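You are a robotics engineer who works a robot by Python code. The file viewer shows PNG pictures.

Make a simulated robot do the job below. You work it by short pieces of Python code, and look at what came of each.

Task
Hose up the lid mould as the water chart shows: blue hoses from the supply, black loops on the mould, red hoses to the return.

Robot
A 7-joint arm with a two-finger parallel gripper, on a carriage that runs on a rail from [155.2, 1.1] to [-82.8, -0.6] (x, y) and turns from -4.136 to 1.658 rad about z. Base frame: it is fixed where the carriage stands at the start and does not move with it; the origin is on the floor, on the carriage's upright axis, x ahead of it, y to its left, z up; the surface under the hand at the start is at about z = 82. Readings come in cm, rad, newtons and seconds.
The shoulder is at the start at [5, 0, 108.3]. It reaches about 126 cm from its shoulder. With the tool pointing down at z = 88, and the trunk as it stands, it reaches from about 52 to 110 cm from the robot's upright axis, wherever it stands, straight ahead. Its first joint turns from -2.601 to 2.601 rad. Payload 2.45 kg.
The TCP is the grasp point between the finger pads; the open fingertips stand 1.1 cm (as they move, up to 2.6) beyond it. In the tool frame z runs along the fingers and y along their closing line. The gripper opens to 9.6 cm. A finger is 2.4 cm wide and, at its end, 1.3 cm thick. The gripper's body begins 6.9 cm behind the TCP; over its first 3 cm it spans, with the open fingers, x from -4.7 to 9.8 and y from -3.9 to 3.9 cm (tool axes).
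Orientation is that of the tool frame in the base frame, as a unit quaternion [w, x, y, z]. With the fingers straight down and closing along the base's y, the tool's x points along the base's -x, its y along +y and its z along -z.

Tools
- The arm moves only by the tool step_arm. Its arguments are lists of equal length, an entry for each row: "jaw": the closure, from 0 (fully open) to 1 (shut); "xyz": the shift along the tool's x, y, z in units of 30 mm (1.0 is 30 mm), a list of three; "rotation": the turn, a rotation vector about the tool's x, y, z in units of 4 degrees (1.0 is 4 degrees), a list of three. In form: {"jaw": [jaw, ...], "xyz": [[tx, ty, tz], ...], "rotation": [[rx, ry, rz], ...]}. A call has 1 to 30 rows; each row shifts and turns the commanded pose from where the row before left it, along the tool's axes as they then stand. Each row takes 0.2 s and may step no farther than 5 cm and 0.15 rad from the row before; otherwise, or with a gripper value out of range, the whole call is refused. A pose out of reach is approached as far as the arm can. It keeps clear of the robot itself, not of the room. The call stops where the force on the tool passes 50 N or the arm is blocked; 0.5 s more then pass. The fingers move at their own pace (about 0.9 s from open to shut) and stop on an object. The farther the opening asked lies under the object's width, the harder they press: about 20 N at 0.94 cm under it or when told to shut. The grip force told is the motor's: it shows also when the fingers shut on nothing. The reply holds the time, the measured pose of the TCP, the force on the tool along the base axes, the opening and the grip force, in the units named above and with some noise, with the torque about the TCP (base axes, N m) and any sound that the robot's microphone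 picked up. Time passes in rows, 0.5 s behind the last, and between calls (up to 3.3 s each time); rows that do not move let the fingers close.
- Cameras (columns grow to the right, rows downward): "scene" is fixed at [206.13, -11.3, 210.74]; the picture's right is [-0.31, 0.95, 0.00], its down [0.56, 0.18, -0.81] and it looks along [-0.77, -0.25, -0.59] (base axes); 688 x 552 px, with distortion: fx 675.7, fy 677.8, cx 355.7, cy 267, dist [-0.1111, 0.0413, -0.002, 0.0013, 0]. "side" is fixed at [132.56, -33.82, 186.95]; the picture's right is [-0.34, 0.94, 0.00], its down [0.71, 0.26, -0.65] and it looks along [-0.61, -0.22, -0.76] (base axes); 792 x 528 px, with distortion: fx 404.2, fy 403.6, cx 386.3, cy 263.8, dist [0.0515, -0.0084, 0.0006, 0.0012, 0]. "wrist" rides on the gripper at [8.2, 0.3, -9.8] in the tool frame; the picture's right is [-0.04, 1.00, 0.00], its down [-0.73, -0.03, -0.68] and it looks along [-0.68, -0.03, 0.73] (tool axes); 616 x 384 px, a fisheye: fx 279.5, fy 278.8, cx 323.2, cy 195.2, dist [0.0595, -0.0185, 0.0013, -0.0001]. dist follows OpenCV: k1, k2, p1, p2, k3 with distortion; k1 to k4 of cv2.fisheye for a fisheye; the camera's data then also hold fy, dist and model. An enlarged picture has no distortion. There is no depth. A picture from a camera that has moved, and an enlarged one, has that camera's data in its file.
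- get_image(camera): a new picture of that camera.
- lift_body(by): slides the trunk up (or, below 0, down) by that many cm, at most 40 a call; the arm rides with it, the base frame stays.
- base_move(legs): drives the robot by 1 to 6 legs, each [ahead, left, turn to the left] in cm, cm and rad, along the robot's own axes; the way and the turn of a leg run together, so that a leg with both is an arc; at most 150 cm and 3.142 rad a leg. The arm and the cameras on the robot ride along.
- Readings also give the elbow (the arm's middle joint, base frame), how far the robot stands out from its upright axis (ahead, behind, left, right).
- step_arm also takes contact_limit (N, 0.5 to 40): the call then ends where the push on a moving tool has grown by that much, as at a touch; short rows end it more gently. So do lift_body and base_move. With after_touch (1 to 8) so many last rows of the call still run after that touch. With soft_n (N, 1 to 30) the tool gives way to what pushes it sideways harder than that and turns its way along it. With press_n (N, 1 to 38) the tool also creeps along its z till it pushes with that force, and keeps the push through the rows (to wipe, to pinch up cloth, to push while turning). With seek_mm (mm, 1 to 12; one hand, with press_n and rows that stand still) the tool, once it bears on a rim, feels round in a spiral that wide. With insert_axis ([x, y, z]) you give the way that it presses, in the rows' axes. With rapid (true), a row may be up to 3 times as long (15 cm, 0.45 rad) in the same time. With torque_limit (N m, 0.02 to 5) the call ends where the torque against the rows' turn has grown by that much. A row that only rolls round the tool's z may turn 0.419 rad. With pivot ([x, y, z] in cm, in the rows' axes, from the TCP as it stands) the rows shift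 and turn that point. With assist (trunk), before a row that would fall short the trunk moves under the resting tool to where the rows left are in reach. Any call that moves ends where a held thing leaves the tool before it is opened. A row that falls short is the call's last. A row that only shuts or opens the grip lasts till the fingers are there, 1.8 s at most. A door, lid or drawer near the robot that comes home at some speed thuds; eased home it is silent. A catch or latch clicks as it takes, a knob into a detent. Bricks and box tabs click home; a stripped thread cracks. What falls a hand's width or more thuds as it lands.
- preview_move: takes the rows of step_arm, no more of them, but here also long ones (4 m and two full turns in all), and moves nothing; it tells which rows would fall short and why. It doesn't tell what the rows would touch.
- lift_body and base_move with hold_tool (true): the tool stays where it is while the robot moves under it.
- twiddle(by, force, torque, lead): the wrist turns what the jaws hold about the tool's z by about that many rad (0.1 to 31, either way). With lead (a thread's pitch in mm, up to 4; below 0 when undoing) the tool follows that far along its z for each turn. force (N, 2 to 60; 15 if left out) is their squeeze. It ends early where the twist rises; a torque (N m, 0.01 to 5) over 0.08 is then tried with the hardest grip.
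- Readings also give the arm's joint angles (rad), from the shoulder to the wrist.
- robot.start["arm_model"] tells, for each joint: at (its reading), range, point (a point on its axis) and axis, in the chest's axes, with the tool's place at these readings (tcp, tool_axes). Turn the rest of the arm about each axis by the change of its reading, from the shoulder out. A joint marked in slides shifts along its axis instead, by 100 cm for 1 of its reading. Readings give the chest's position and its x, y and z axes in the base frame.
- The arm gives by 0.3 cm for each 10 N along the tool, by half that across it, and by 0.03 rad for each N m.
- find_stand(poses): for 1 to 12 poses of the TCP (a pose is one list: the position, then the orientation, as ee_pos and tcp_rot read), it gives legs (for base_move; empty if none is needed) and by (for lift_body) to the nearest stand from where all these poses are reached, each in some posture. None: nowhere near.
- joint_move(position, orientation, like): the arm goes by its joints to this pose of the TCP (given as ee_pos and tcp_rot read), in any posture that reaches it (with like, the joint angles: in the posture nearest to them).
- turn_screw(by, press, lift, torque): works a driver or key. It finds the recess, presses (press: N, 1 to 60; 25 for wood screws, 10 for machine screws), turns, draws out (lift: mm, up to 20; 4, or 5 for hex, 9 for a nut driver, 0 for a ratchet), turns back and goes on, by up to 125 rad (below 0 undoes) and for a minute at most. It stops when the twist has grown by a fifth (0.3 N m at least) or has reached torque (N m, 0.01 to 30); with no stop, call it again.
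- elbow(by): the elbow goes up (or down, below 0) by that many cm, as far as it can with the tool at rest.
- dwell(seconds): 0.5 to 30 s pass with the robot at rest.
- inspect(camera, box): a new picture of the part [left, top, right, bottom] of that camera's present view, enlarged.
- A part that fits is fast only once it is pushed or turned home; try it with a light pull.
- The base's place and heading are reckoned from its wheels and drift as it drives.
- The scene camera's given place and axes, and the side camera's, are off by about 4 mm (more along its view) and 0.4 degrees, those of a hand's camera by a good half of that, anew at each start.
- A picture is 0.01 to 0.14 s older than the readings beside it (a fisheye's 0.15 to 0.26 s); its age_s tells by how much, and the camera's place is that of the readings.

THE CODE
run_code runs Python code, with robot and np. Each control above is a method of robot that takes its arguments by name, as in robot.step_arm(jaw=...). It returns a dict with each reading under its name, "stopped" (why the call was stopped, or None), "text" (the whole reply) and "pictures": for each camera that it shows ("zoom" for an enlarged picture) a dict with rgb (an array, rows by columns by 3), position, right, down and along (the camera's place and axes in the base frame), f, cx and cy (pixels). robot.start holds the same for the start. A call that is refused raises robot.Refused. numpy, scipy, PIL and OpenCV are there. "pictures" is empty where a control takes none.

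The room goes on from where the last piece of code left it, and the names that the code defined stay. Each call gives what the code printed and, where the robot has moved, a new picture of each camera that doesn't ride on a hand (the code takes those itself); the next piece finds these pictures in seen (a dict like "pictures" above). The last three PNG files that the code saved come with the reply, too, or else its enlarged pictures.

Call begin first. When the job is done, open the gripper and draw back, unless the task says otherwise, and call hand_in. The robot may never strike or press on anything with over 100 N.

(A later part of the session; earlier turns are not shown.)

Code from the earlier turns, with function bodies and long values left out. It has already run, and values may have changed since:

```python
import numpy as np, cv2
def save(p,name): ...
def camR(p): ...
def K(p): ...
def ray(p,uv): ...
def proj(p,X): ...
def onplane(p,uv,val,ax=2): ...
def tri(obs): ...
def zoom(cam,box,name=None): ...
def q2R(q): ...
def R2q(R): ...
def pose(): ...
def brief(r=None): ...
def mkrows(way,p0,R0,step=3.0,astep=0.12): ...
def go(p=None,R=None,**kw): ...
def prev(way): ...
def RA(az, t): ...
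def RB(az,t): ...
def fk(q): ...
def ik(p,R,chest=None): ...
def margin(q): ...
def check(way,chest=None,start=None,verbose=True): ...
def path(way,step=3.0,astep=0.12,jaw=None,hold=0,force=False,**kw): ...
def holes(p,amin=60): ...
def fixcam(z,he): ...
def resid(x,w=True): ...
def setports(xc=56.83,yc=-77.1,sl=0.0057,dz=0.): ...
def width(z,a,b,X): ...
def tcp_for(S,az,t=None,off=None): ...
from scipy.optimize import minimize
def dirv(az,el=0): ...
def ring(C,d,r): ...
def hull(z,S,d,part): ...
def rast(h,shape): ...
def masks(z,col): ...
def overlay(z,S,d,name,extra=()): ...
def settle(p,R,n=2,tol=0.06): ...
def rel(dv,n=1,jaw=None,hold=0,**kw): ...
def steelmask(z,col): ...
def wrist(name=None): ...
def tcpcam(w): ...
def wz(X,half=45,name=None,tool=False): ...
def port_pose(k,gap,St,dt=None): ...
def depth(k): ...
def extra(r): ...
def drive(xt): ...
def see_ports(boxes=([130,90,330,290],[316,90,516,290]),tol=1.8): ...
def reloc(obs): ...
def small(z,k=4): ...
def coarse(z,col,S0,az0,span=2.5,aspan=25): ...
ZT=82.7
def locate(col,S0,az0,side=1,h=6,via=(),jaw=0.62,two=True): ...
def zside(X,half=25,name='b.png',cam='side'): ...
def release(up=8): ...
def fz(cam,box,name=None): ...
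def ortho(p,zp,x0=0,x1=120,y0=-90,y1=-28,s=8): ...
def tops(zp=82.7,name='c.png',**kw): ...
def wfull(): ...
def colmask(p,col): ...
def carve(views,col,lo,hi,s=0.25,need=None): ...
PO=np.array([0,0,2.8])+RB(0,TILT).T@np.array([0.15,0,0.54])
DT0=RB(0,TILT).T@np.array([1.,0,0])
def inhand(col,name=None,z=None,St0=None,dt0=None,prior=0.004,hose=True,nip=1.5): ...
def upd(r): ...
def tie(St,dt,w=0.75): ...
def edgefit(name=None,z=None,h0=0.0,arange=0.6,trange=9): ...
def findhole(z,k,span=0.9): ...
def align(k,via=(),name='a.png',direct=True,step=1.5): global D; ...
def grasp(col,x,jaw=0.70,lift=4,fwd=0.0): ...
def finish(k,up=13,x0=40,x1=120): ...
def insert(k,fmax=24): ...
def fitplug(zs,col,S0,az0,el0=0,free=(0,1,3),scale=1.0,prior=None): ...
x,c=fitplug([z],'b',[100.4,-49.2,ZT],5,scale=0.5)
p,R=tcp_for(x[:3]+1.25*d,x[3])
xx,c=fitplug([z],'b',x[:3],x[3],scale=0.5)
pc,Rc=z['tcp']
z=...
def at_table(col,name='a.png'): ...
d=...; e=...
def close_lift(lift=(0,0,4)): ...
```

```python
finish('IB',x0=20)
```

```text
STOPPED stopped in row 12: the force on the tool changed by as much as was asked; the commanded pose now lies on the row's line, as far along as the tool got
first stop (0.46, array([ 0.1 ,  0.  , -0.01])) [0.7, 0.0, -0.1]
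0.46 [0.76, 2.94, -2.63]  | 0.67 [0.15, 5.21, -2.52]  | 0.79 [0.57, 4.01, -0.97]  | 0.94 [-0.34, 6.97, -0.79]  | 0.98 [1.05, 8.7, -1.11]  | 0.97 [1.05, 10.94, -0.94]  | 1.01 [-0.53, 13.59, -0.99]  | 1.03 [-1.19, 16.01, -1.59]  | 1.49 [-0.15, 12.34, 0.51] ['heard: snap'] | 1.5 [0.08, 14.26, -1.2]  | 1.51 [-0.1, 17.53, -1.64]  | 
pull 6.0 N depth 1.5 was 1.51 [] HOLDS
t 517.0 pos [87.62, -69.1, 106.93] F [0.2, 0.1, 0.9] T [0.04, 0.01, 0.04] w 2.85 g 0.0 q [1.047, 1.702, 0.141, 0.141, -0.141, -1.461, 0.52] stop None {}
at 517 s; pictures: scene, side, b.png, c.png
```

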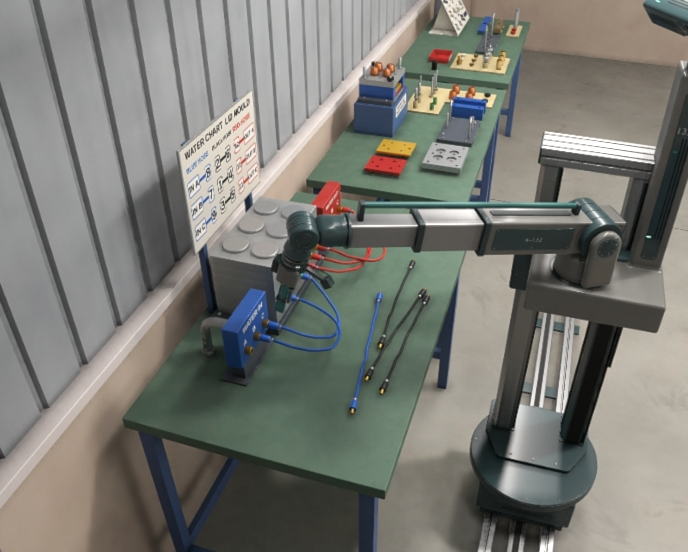

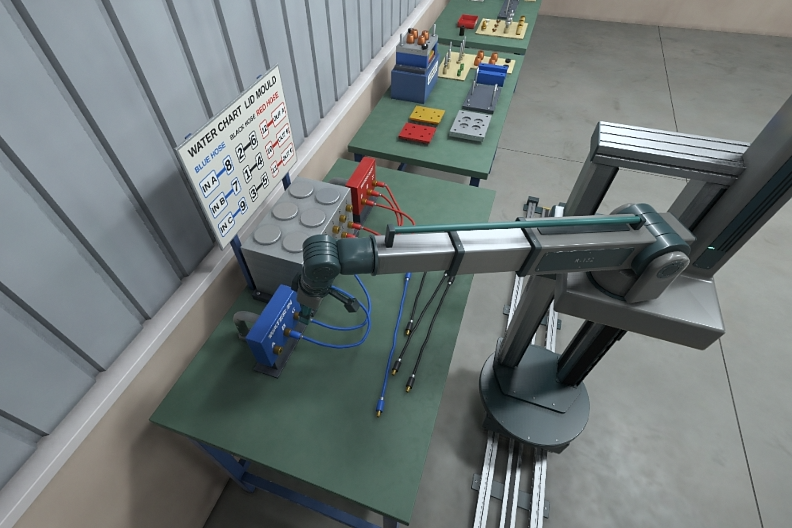

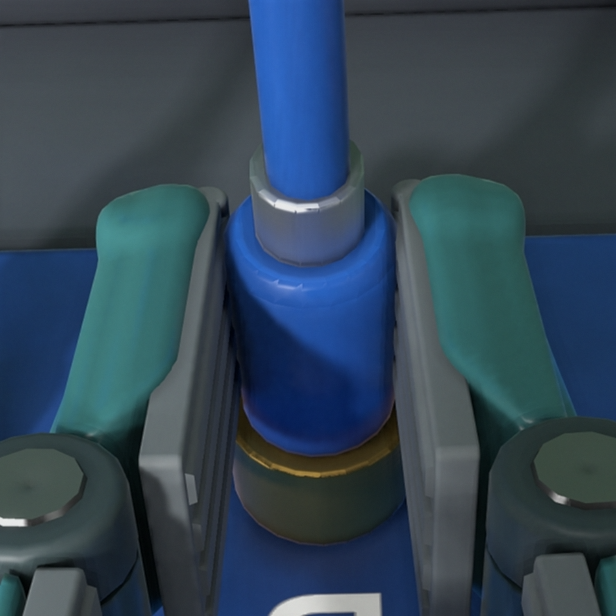

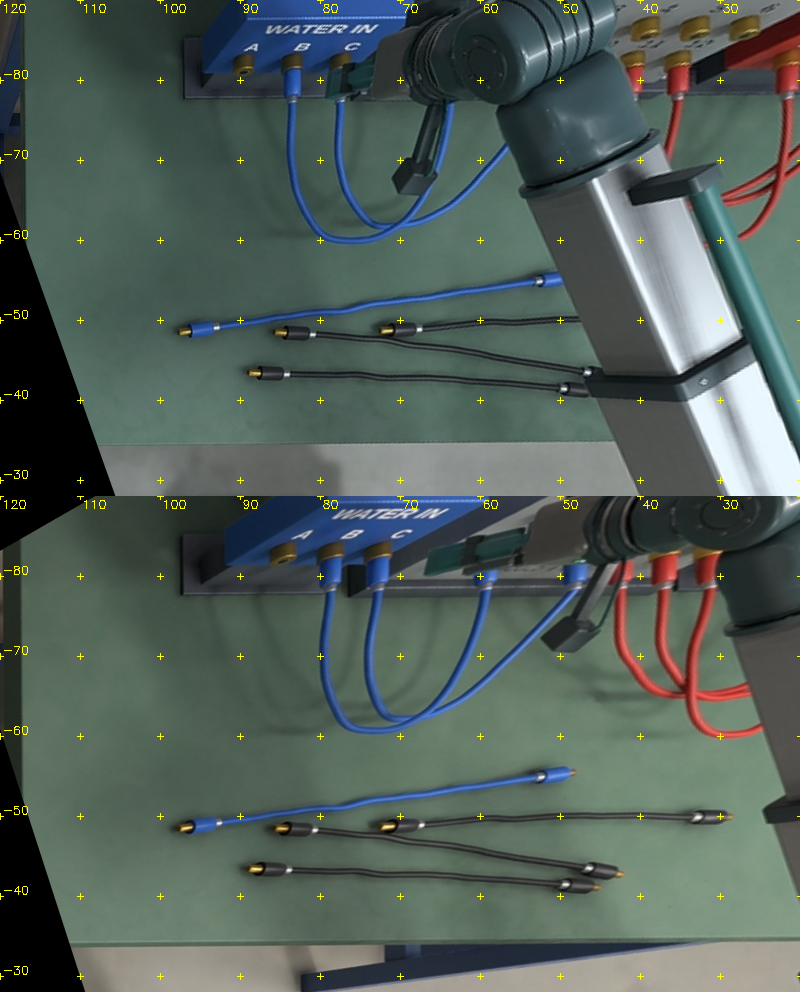

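```python
x,_=locate('b',[50.5,-55.2],-172,h=6,two=False,jaw=0.70,via=[([62,-58,103],RB(-135,16))])
St,dt=grasp('b',x)
path([tcp_for([53,-55,94],-172),tcp_for([63,-57,97],-165),tcp_for([64.5,-64,97.5],-130),tcp_for([64.6,-68.5,95.5],-95),tcp_for([64.6,-69.5,94.5],-90)],step=1.3,astep=0.08,hold=4)
St,dt=edgefit('b.png')
align(8); A,B=tops(x0=20)
```

```text
flat [  51.012  -54.995   82.7   -172.423    0.   ] -7.82
STOPPED stopped in row 10: the force on the tool changed by as much as was asked; the commanded pose now lies on the row's line, as far along as the tool got
touch z 84.81 plan 84.85 [0.7, 0.0, -0.8]
offset at table: along 0.00 across 0.13 daz -0.1 cost -4.62
grip 1.8 19.8 [-0.39, 0.15, -0.13] []
lifted 1.8 [-0.07, -0.07, 0.43] []
edgefit a 0.15 tilt 16.0 [2.975 2.062 1.211] [-0.437  0.05   2.364]
edgefit a 0.15 tilt 16.0 [2.545 1.887 1.687] [-0.437  0.05   2.364]
t 539.7 pos [64.47, -70.48, 94.07] F [0.1, -0.5, -0.6] T [-0.06, 0.01, -0.04] w 1.8 g 20.0 q [1.365, 1.522, 0.101, 0.101, -0.061, -1.246, 0.218] stop None {}
8 hole [ 64.604 -76.954  91.92 ] q 50 model [ 64.634 -76.954  91.85 ] gap 2.52 lateral [-0.023 -0.    -0.045]
at 540 s; pictures: scene, side, b.png, a.png, c.png
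```

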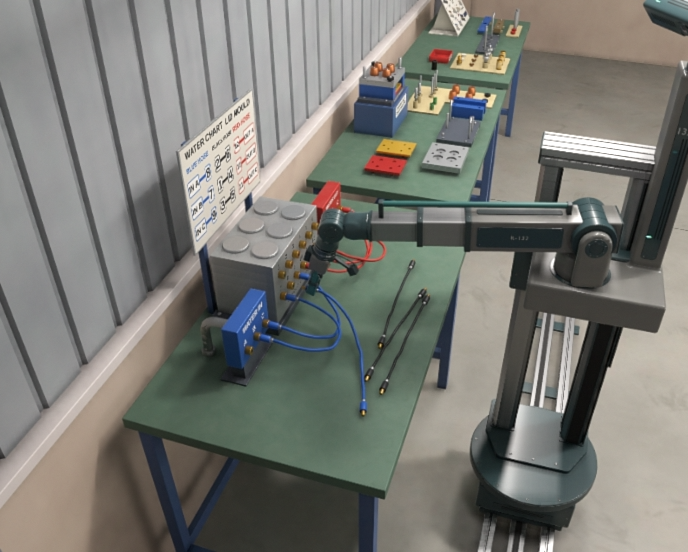

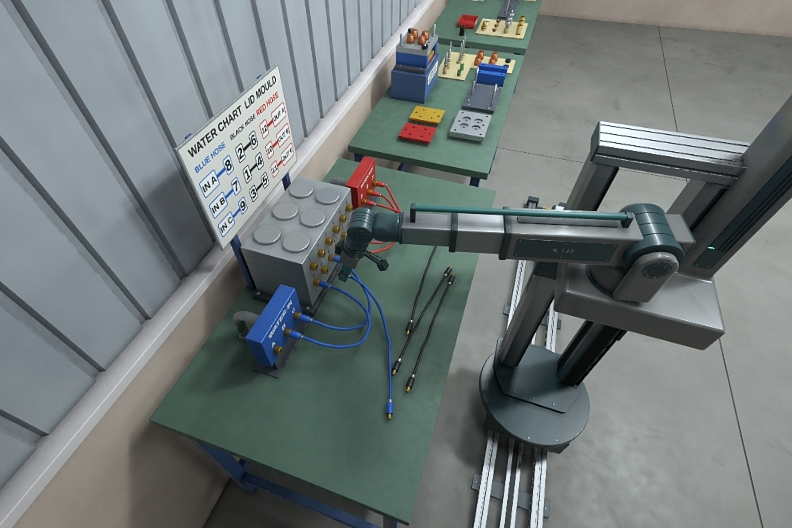

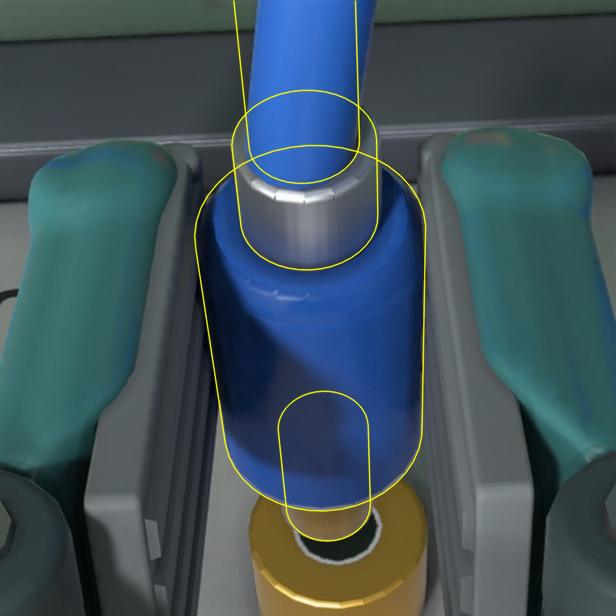

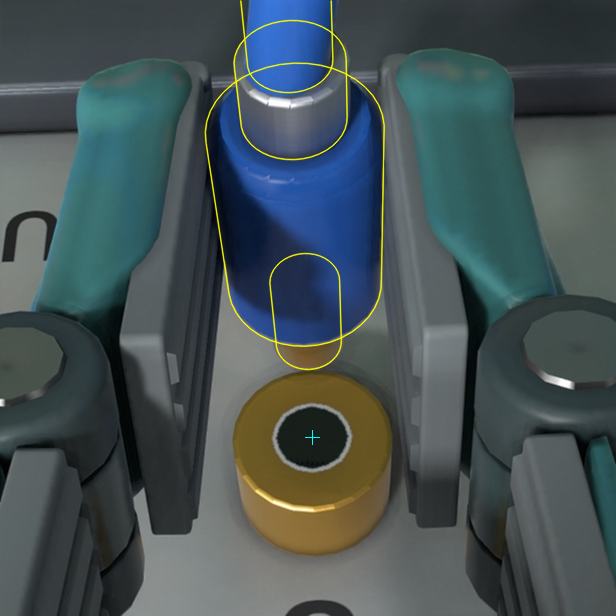

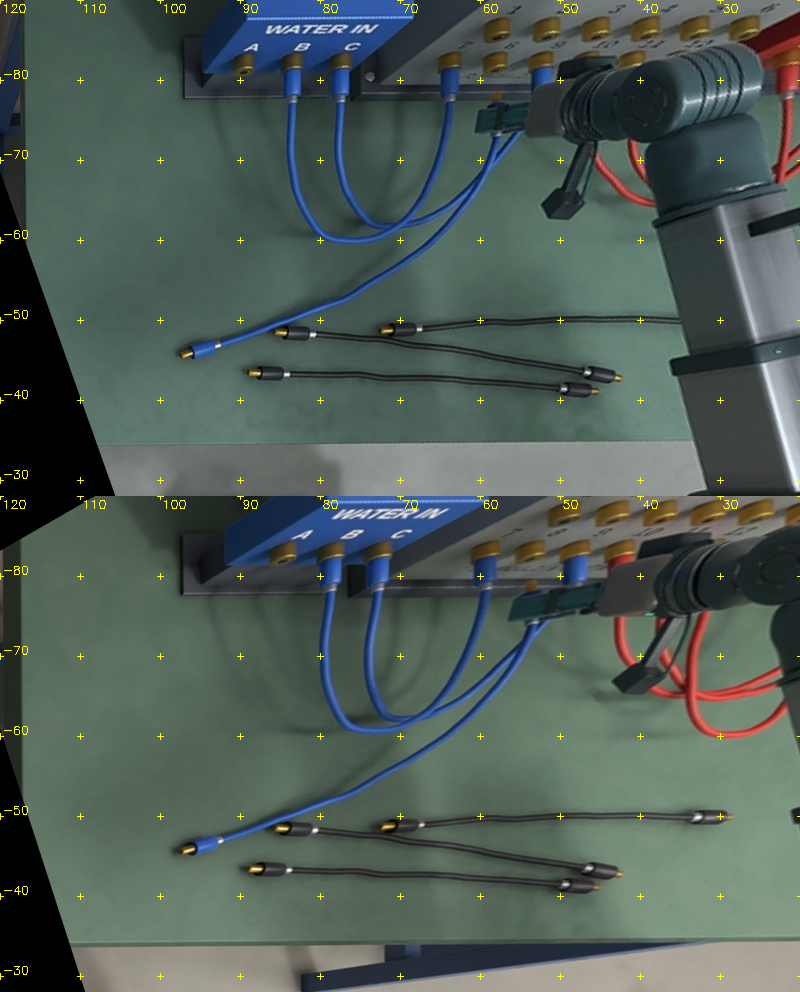

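```python
finish(8,x0=20)
```

```text
STOPPED stopped in row 12: the force on the tool changed by as much as was asked; the commanded pose now lies on the row's line, as far along as the tool got
first stop (0.59, array([ 0.03,  0.  , -0.15])) [0.3, 0.9, -0.3]
0.58 [-0.81, 2.33, -0.22]  | 0.61 [-1.59, 5.68, -0.25]  | 0.84 [-0.72, 4.18, -0.38]  | 0.89 [0.0, 6.03, 0.13]  | 0.97 [-0.72, 9.7, -0.54]  | 1.0 [-0.11, 11.5, -1.08]  | 1.05 [-0.06, 13.25, 0.78]  | 1.1 [-0.51, 15.51, -0.57]  | 1.35 [-0.29, 12.75, 0.64] ['heard: snap'] | 1.39 [0.05, 14.67, 1.23]  | 1.4 [-0.92, 17.39, 1.04]  | 
pull 4.0 N depth 1.39 was 1.4 [] HOLDS
t 558.4 pos [64.55, -69.02, 106.69] F [0.1, -0.2, 0.0] T [0.0, -0.01, -0.01] w 2.86 g 0.0 q [1.358, 1.716, 0.098, 0.098, -0.061, -1.447, 0.211] stop None {}
at 558 s; pictures: scene, side, b.png, c.png
```

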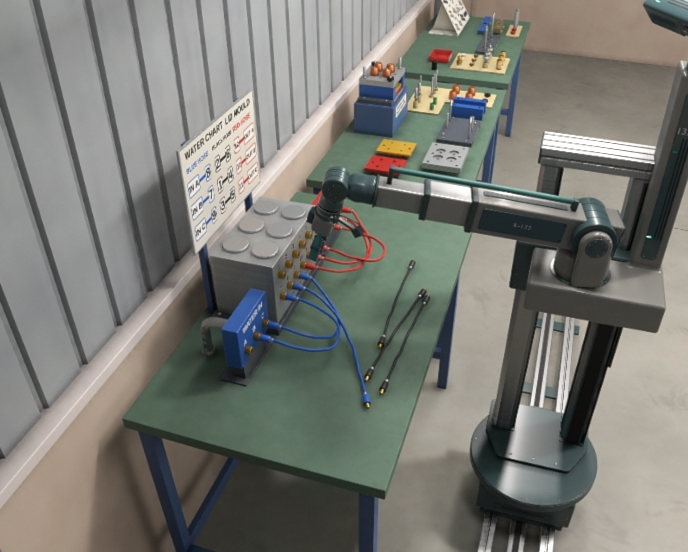

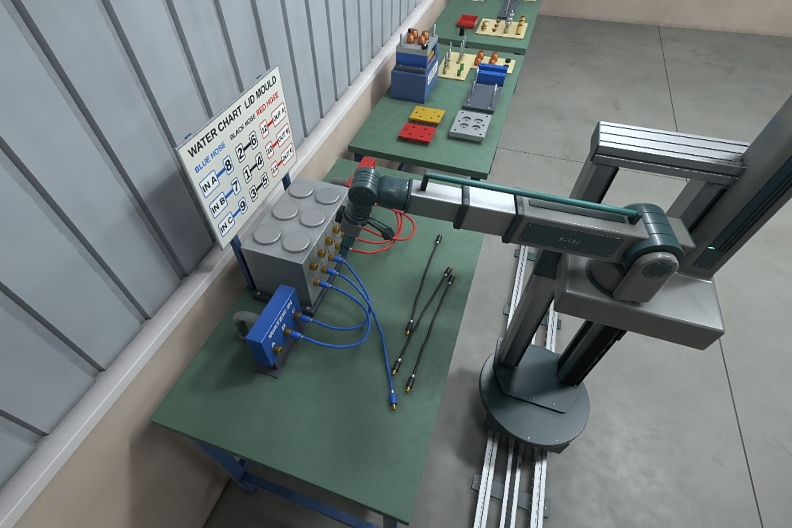

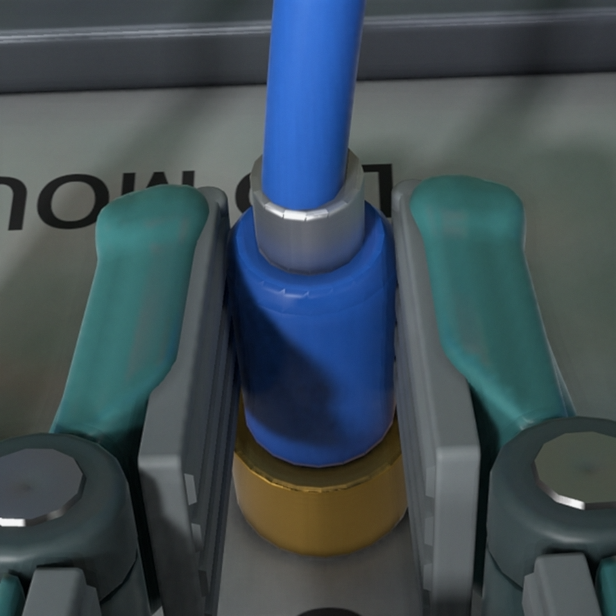

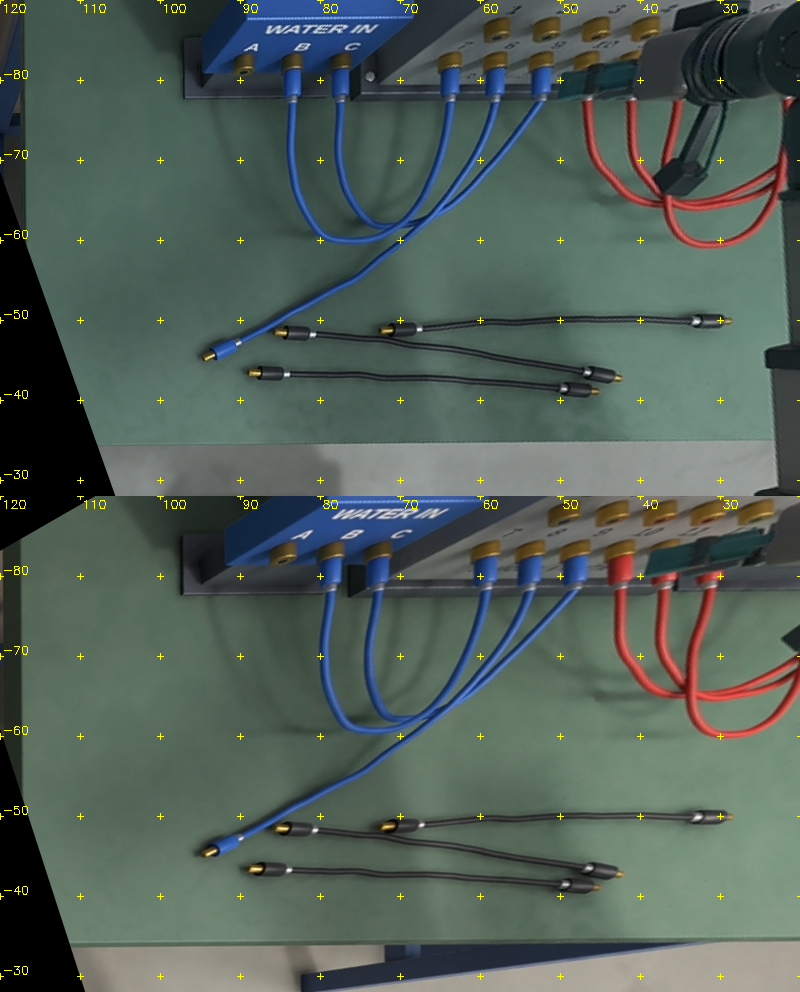

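```python
x,_=locate('b',[92,-46.3],24,h=6,two=False,jaw=0.72,via=[([82,-56,103],RB(-35,16))])
St,dt=grasp('b',x,jaw=0.73)
align('IA',via=[tcp_for([93,-50,94],18),tcp_for([96,-61,96],-30),tcp_for([94,-69.5,94],-85)],step=1.3); A,B=tops(x0=20)
```

```text
flat [ 92.24  -46.213  82.7    26.076   0.   ] -7.27
STOPPED stopped in row 10: the force on the tool changed by as much as was asked; the commanded pose now lies on the row's line, as far along as the tool got
touch z 84.79 plan 84.85 [0.4, -0.9, 0.2]
offset at table: along -0.18 across 0.14 daz -0.1 cost -4.70
grip 1.79 19.6 [-0.12, -0.1, -0.02] []
lifted 1.79 [-0.2, 0.17, -0.22] []
edgefit a 0.03 tilt 16.0 [2.642 1.81  1.456] [-0.322  0.05   2.331]
t 579.7 pos [93.23, -70.51, 94.06] F [-0.2, -0.1, -0.1] T [-0.03, 0.0, 0.02] w 1.79 g 19.6 q [0.997, 1.529, 0.159, 0.159, -0.154, -1.297, 0.593] stop None {}
IA hole [ 93.434 -76.755  91.95 ] q 50 model [ 93.334 -76.755  91.85 ] gap 2.48 lateral [-0.04  -0.     0.046]
at 580 s; pictures: scene, side, b.png, a.png, c.png
```

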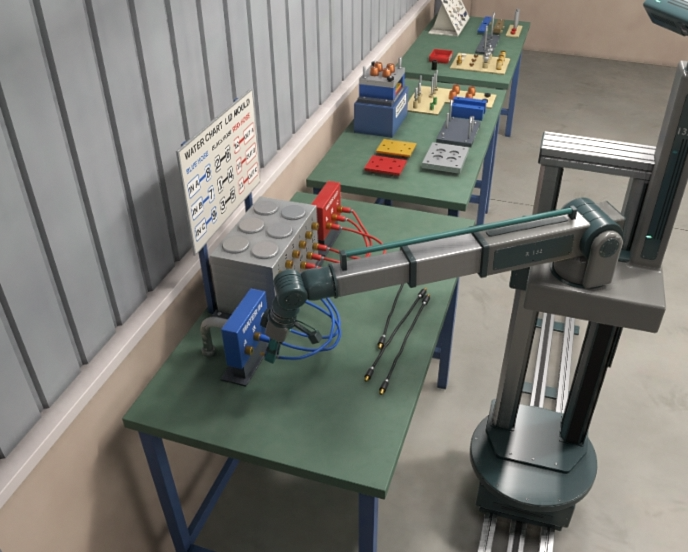

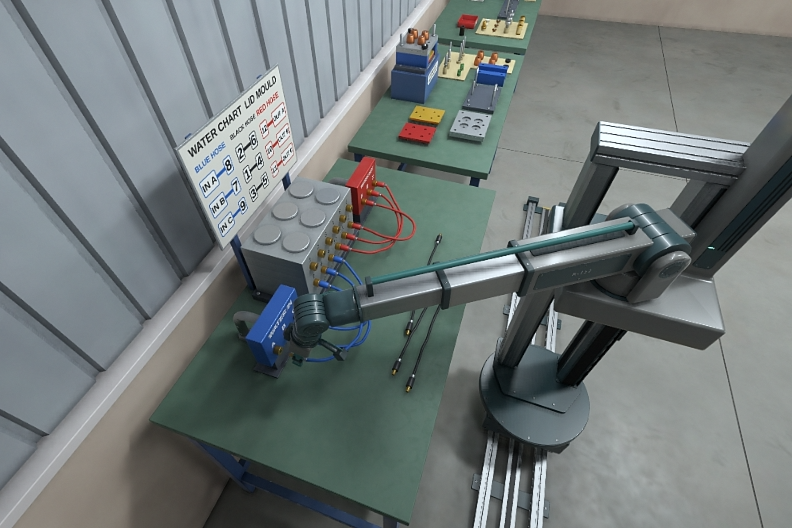

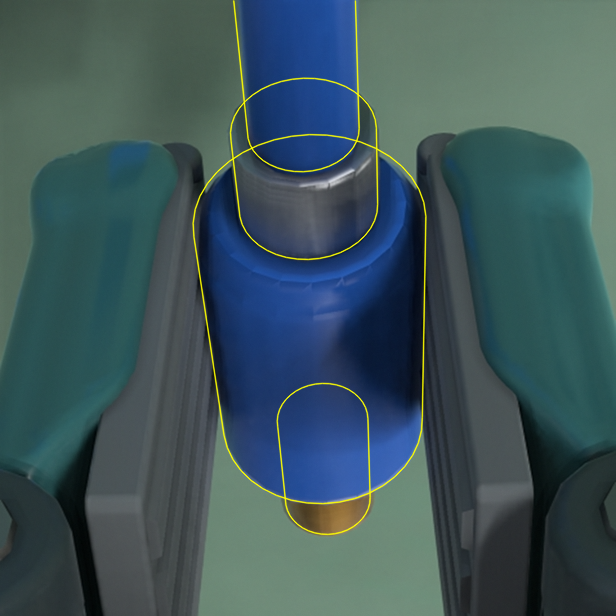

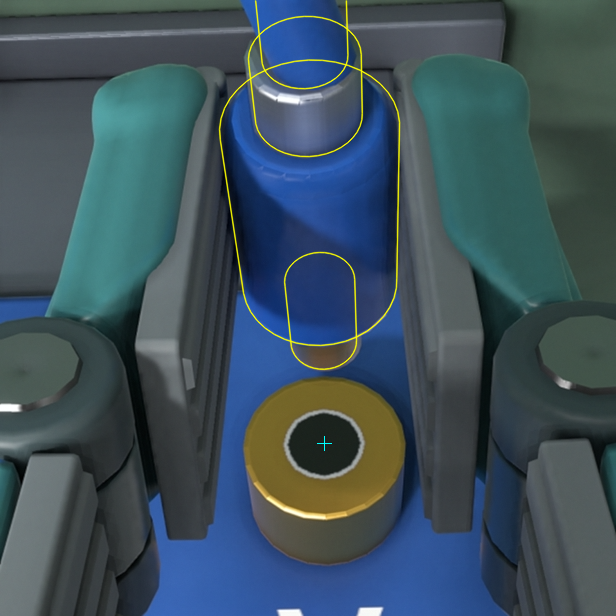

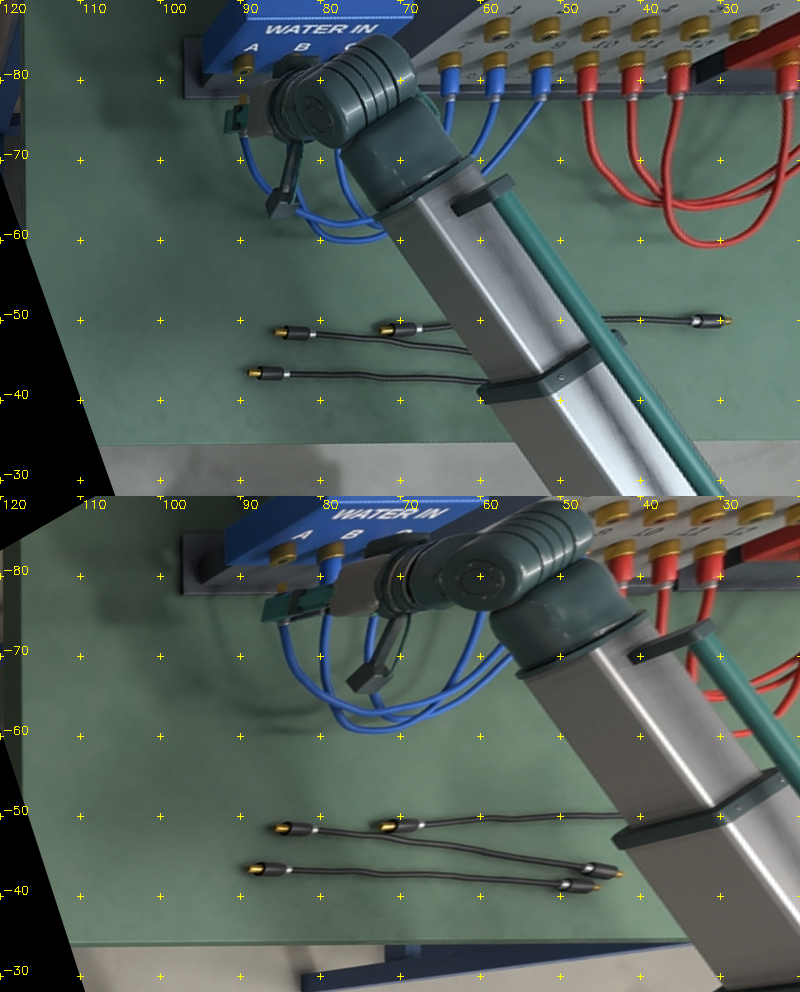

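```python
ok=finish('IA',x0=20)
if ok:
    go([100,-62,110],hold=2); A,B=tops(x0=20); zside([65,-68,90],70,'a.png')
```

```text
STOPPED stopped in row 12: the force on the tool changed by as much as was asked; the commanded pose now lies on the row's line, as far along as the tool got
first stop (0.62, array([-0.04, -0.  , -0.17])) [-0.9, -0.4, -1.0]
0.63 [-1.63, 1.71, 0.11]  | 0.65 [-2.66, 5.35, -0.35]  | 0.74 [-1.18, 3.95, -0.79]  | 0.79 [-1.51, 5.38, -0.38]  | 0.9 [-2.21, 7.55, -0.66]  | 0.96 [-1.23, 11.08, 0.88]  | 0.99 [-0.73, 12.44, -0.47]  | 1.1 [-1.65, 14.86, 0.58]  | 1.48 [-0.95, 13.5, -1.1] ['heard: snap'] | 1.43 [0.15, 12.21, -1.35]  | 1.45 [-0.78, 15.11, -0.13]  | 1.55 [-0.52, 17.17, -1.32]  | 
pull 4.6 N depth 1.64 was 1.55 [] HOLDS
t 598.8 pos [93.26, -69.27, 107.04] F [-0.5, -1.1, 0.4] T [0.0, -0.02, -0.01] w 2.87 g 0.1 q [0.988, 1.698, 0.155, 0.155, -0.15, -1.466, 0.578] stop None {}
at 600 s; pictures: scene, side, b.png, c.png, a.png
```

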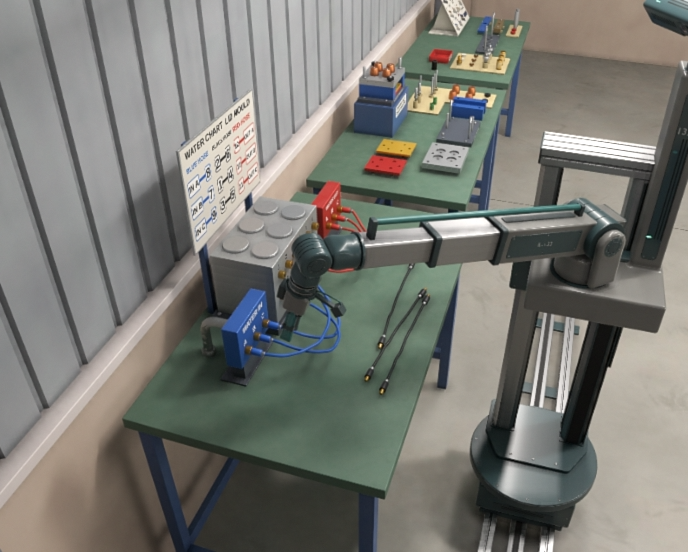

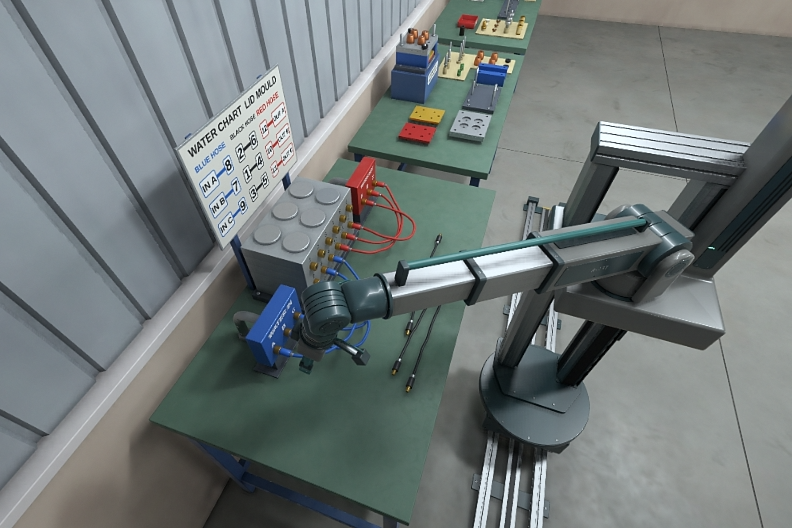

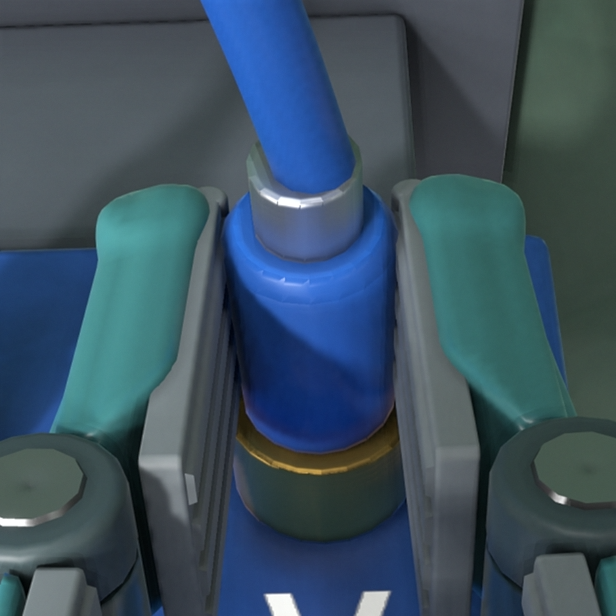

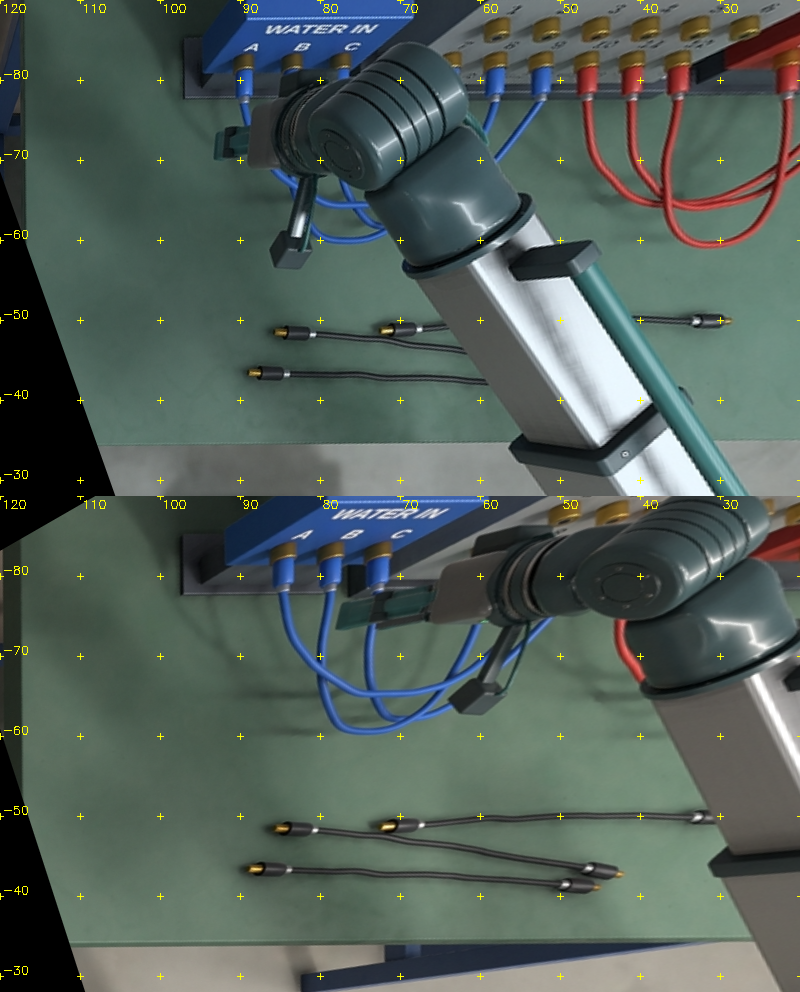

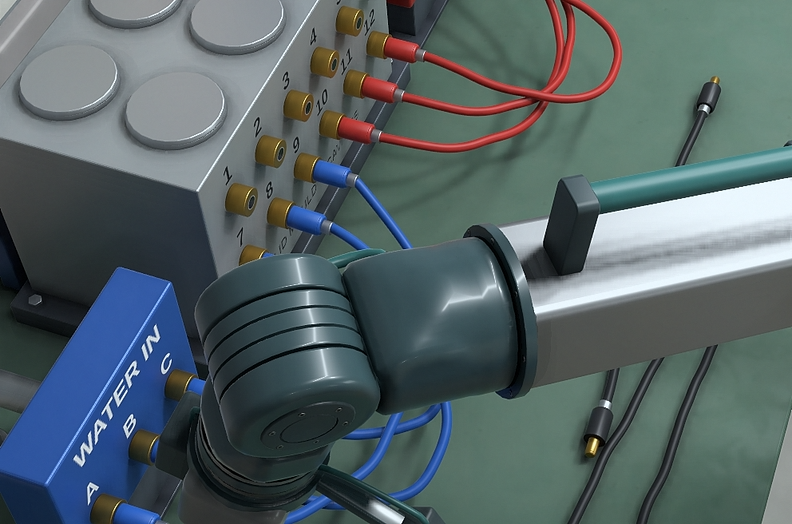

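```python
x,_=locate('k',[86.3,-43.3],-3,h=6,two=False,jaw=0.70,via=[([92,-52,104],RB(-40,16))])
z=wz(x[:3],half=50); m,g=masks(z,'k'); save(np.hstack([z['rgb'],np.dstack([m*255,g*255,m*0]).astype(np.uint8)]),'b.png')
```

```text
flat [ 86.184 -43.335  82.7    -0.793   0.   ] -5.47
at 604 s; pictures: scene, side, a.png, b.png
```

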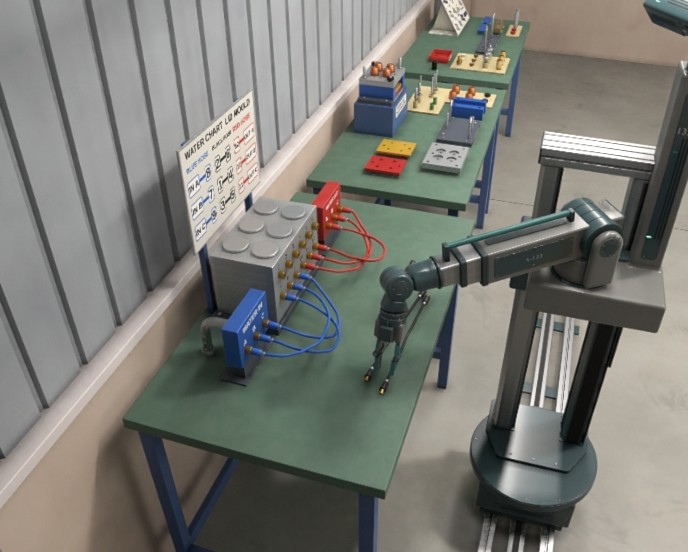

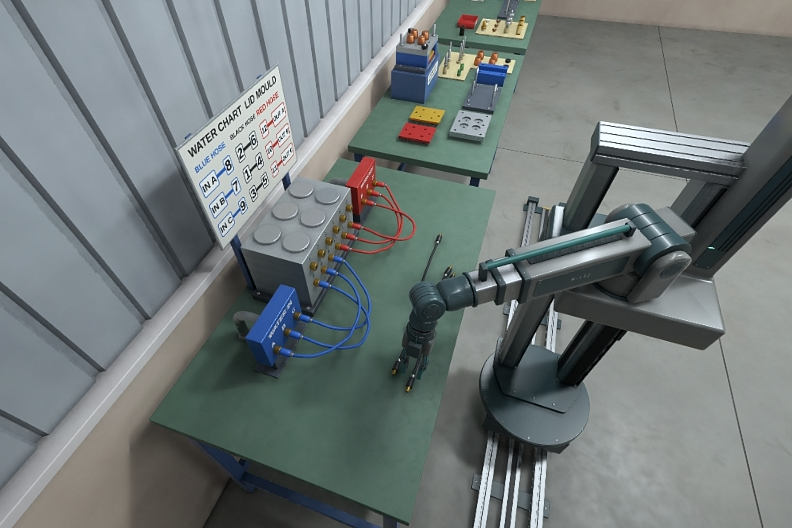

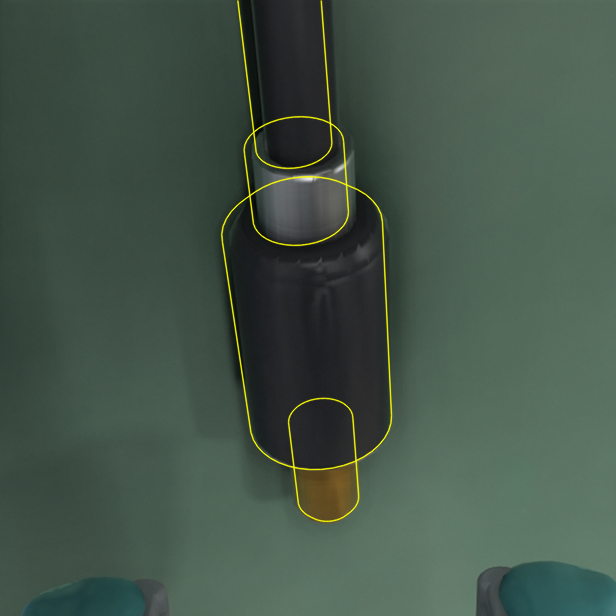

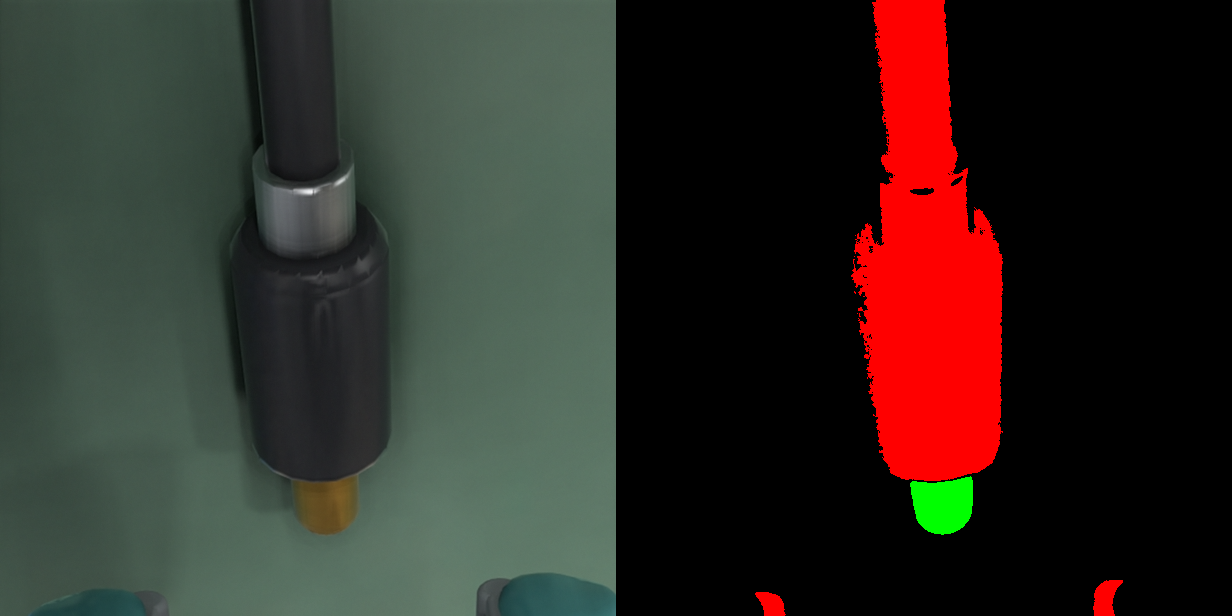

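```python
def fitplug(zs,col,S0,az0,el0=0,free=(0,1,3),scale=1.0,prior=None):
    M=[masks(z,col) for z in zs]; x0=np.array([*S0,az0,el0],float); free=list(free); sc=np.array([.4,.4,.4,6,6])[free]*scale
    ks=[(np.linalg.norm(x0[:3]-z['position'])/z['f'])**2 for z in zs]
    def cost(v):
        x=x0.copy(); x[free]+=v*sc; S,d=x[:3],dirv(x[3],x[4]); c=0
        for z,(m,g),k in zip(zs,M,ks):
            s,n,f=[rast(hull(z,S,d,q),m.shape) for q in('sleeve','nip','fer')]
            if (z['position']-S)@d>0: s&=~n
            else:
                n&=~s
                if col=='k': s|=f
                else: s&=~f
            c-=k*((2*(m&s).sum()-s.sum())+2.0*(2*(g&n).sum()-n.sum())+(0 if col=='k' else (f&~m).sum()*0.7))
        return c+(0 if prior is None else prior*np.sum(v**2))
    v=np.zeros(len(free))
    for s_ in(1,0.5,0.25):
        res=minimize(cost,v,method='Nelder-Mead',options=dict(initial_simplex=np.vstack([v,v+s_*np.eye(len(v))]),xatol=0.01,fatol=1e-3)); v=res.x
    x=x0.copy(); x[free]+=v*sc; return x,res.fun
def put(S,az,via=()):
    path(list(via)+[tcp_for([S[0],S[1],ZT+1.2],az)],step=1.5,hold=2); r=rel([0,0,-1.6],n=12,contact_limit=3); rel([0,0,0.1]); rel([0,0,0],jaw=0.70,hold=1); rel([0,0,7],n=4,hold=1)
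x[3]=-2.5
St,dt=grasp('k',x,lift=1.5)
put([113,-40.3],0,via=[tcp_for([94,-41,ZT+1.5],2)])
x,_=locate('k',[83.3,-48.4],-8,h=6,two=False,jaw=0.70,via=[tcp_for([95,-45,ZT+9],-5)])
St,dt=grasp('k',x,lift=1.5)
put([113,-49.5],-3,via=[tcp_for([92,-50,ZT+1.5],-8)])
go([110,-55,105],hold=2); A,B=tops(x0=20)
```

```text
STOPPED stopped in row 10: the force on the tool changed by as much as was asked; the commanded pose now lies on the row's line, as far along as the tool got
touch z 84.81 plan 84.85 [-0.2, -0.4, 1.0]
offset at table: along 0.06 across 0.08 daz -0.2 cost -3.70
grip 1.74 19.4 [0.0, 0.12, 0.32] []
lifted 1.74 [-0.24, -0.08, -0.19] []
edgefit a 0.09 tilt 15.5 [1.578 1.862 0.766] [-0.38   0.05   2.347]
STOPPED stopped in row 10: the force on the tool changed by as much as was asked; the commanded pose now lies on the row's line, as far along as the tool got
flat [ 82.911 -48.211  82.7    -3.011   0.   ] -6.61
STOPPED stopped in row 10: the force on the tool changed by as much as was asked; the commanded pose now lies on the row's line, as far along as the tool got
touch z 84.81 plan 84.85 [0.2, -1.0, 0.4]
offset at table: along 0.09 across -0.07 daz -0.7 cost -3.80
grip 1.77 19.7 [0.12, -0.08, 0.2] []
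lifted 1.77 [0.12, -0.11, -0.06] []
edgefit a 0.03 tilt 16.0 [1.478 1.707 0.791] [-0.322  0.05   2.331]
STOPPED stopped in row 12: the force on the tool changed by as much as was asked; the commanded pose now lies on the row's line, as far along as the tool got
at 647 s; pictures: scene, side, a.png, b.png, c.png
```

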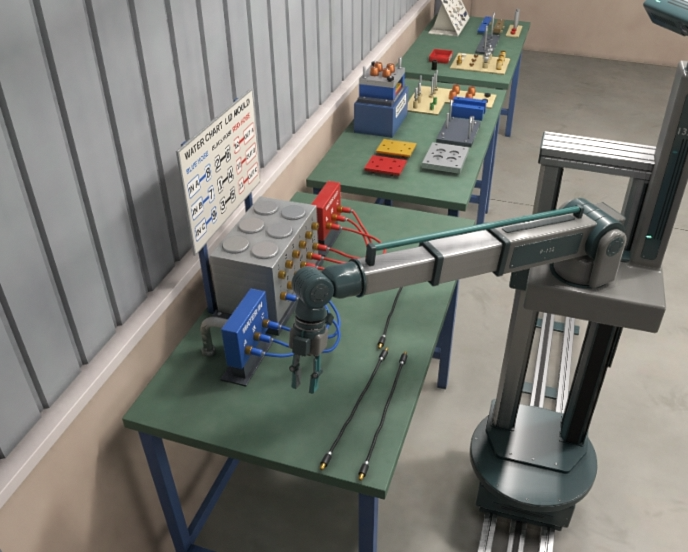

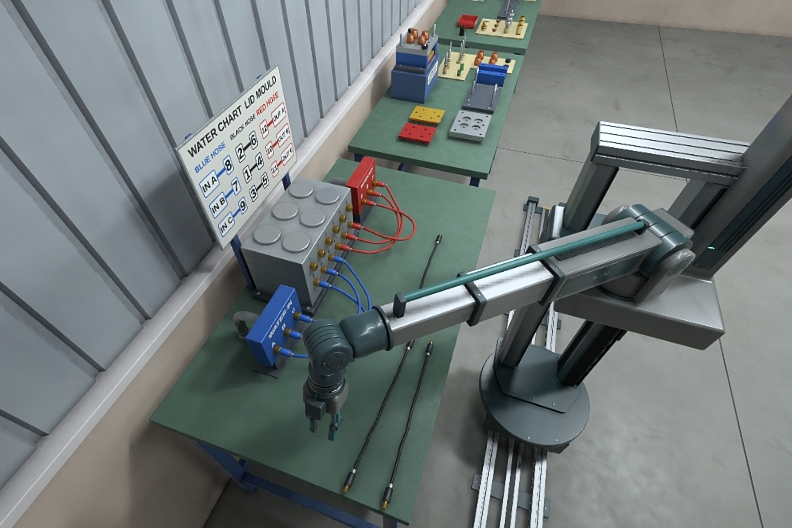

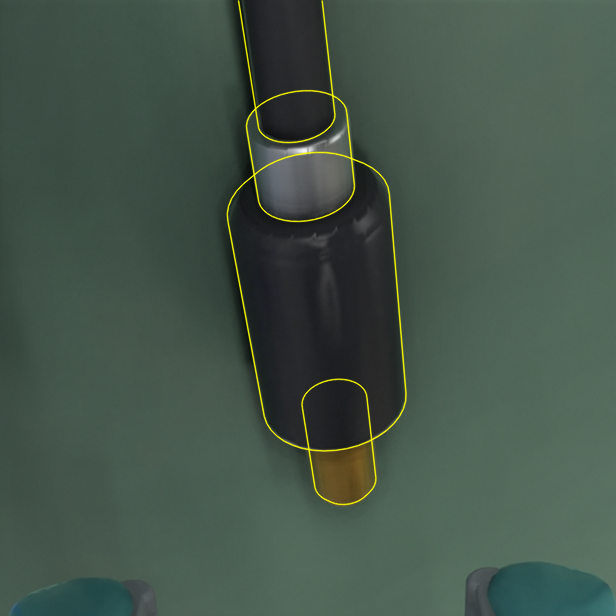

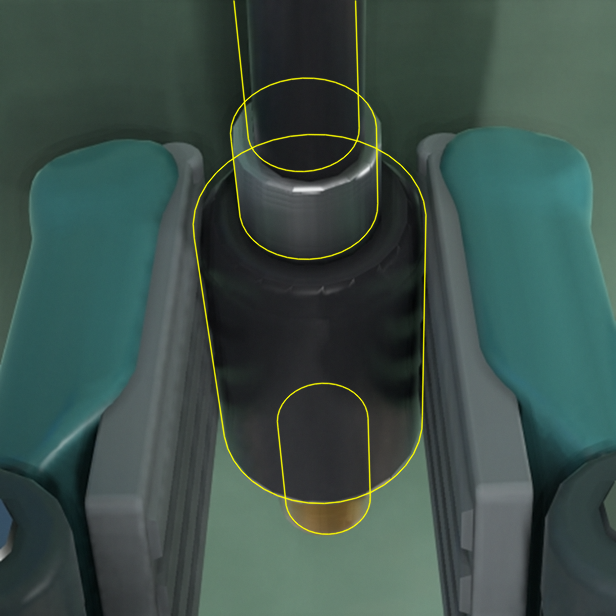

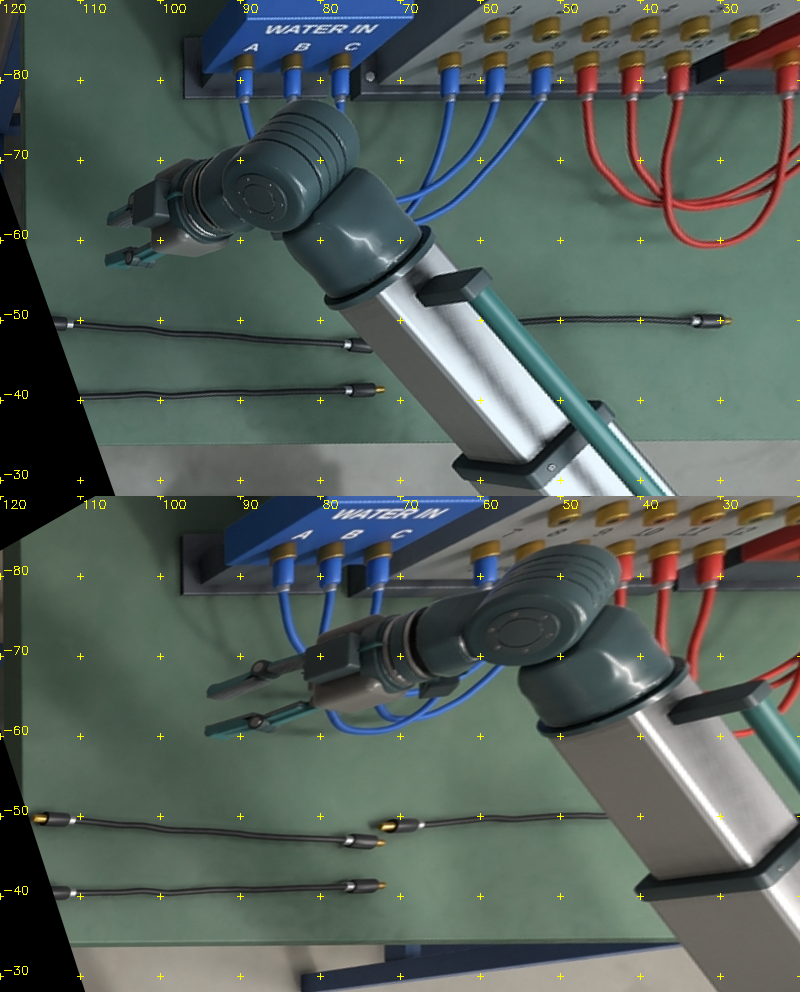

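```python
x,_=locate('k',[69.5,-48.8],6,h=6,two=False,jaw=0.70,via=[([80,-50,100],RB(0,16))])
St,dt=grasp('k',x)
path([tcp_for([70,-50,97],4),tcp_for([71,-60,101],-40),tcp_for([69.8,-68,101.5],-88),tcp_for([69.8,-69,101.5],-90)],step=1.3,astep=0.08,hold=4)
St,dt=edgefit('b.png')
align(1); A,B=tops(x0=20)
```

```text
flat [ 69.64  -48.601  82.7     2.66    0.   ] -6.12
STOPPED stopped in row 11: the force on the tool changed by as much as was asked; the commanded pose now lies on the row's line, as far along as the tool got
touch z 84.79 plan 84.85 [-0.8, 0.0, 0.7]
offset at table: along 0.16 across -0.24 daz -0.1 cost -4.35
grip 1.81 19.3 [-0.24, -0.04, 0.06] []
lifted 1.81 [-0.16, 0.08, 0.82] []
edgefit a 0.03 tilt 15.0 [1.649 1.82  0.921] [-0.322  0.05   2.331]
edgefit a 0.00 tilt 14.5 [1.335 1.707 0.764] [-0.293  0.05   2.322]
t 669.7 pos [69.52, -70.54, 101.62] F [0.5, -0.3, -1.1] T [-0.05, 0.0, 0.01] w 1.81 g 19.8 q [1.293, 1.635, 0.112, 0.112, -0.073, -1.396, 0.29] stop None {}
1 hole [ 69.854 -76.918  99.47 ] q 50 model [ 69.834 -76.918  99.35 ] gap 2.58 lateral [0.19  0.001 0.059]
at 671 s; pictures: scene, side, b.png, a.png, c.png
```

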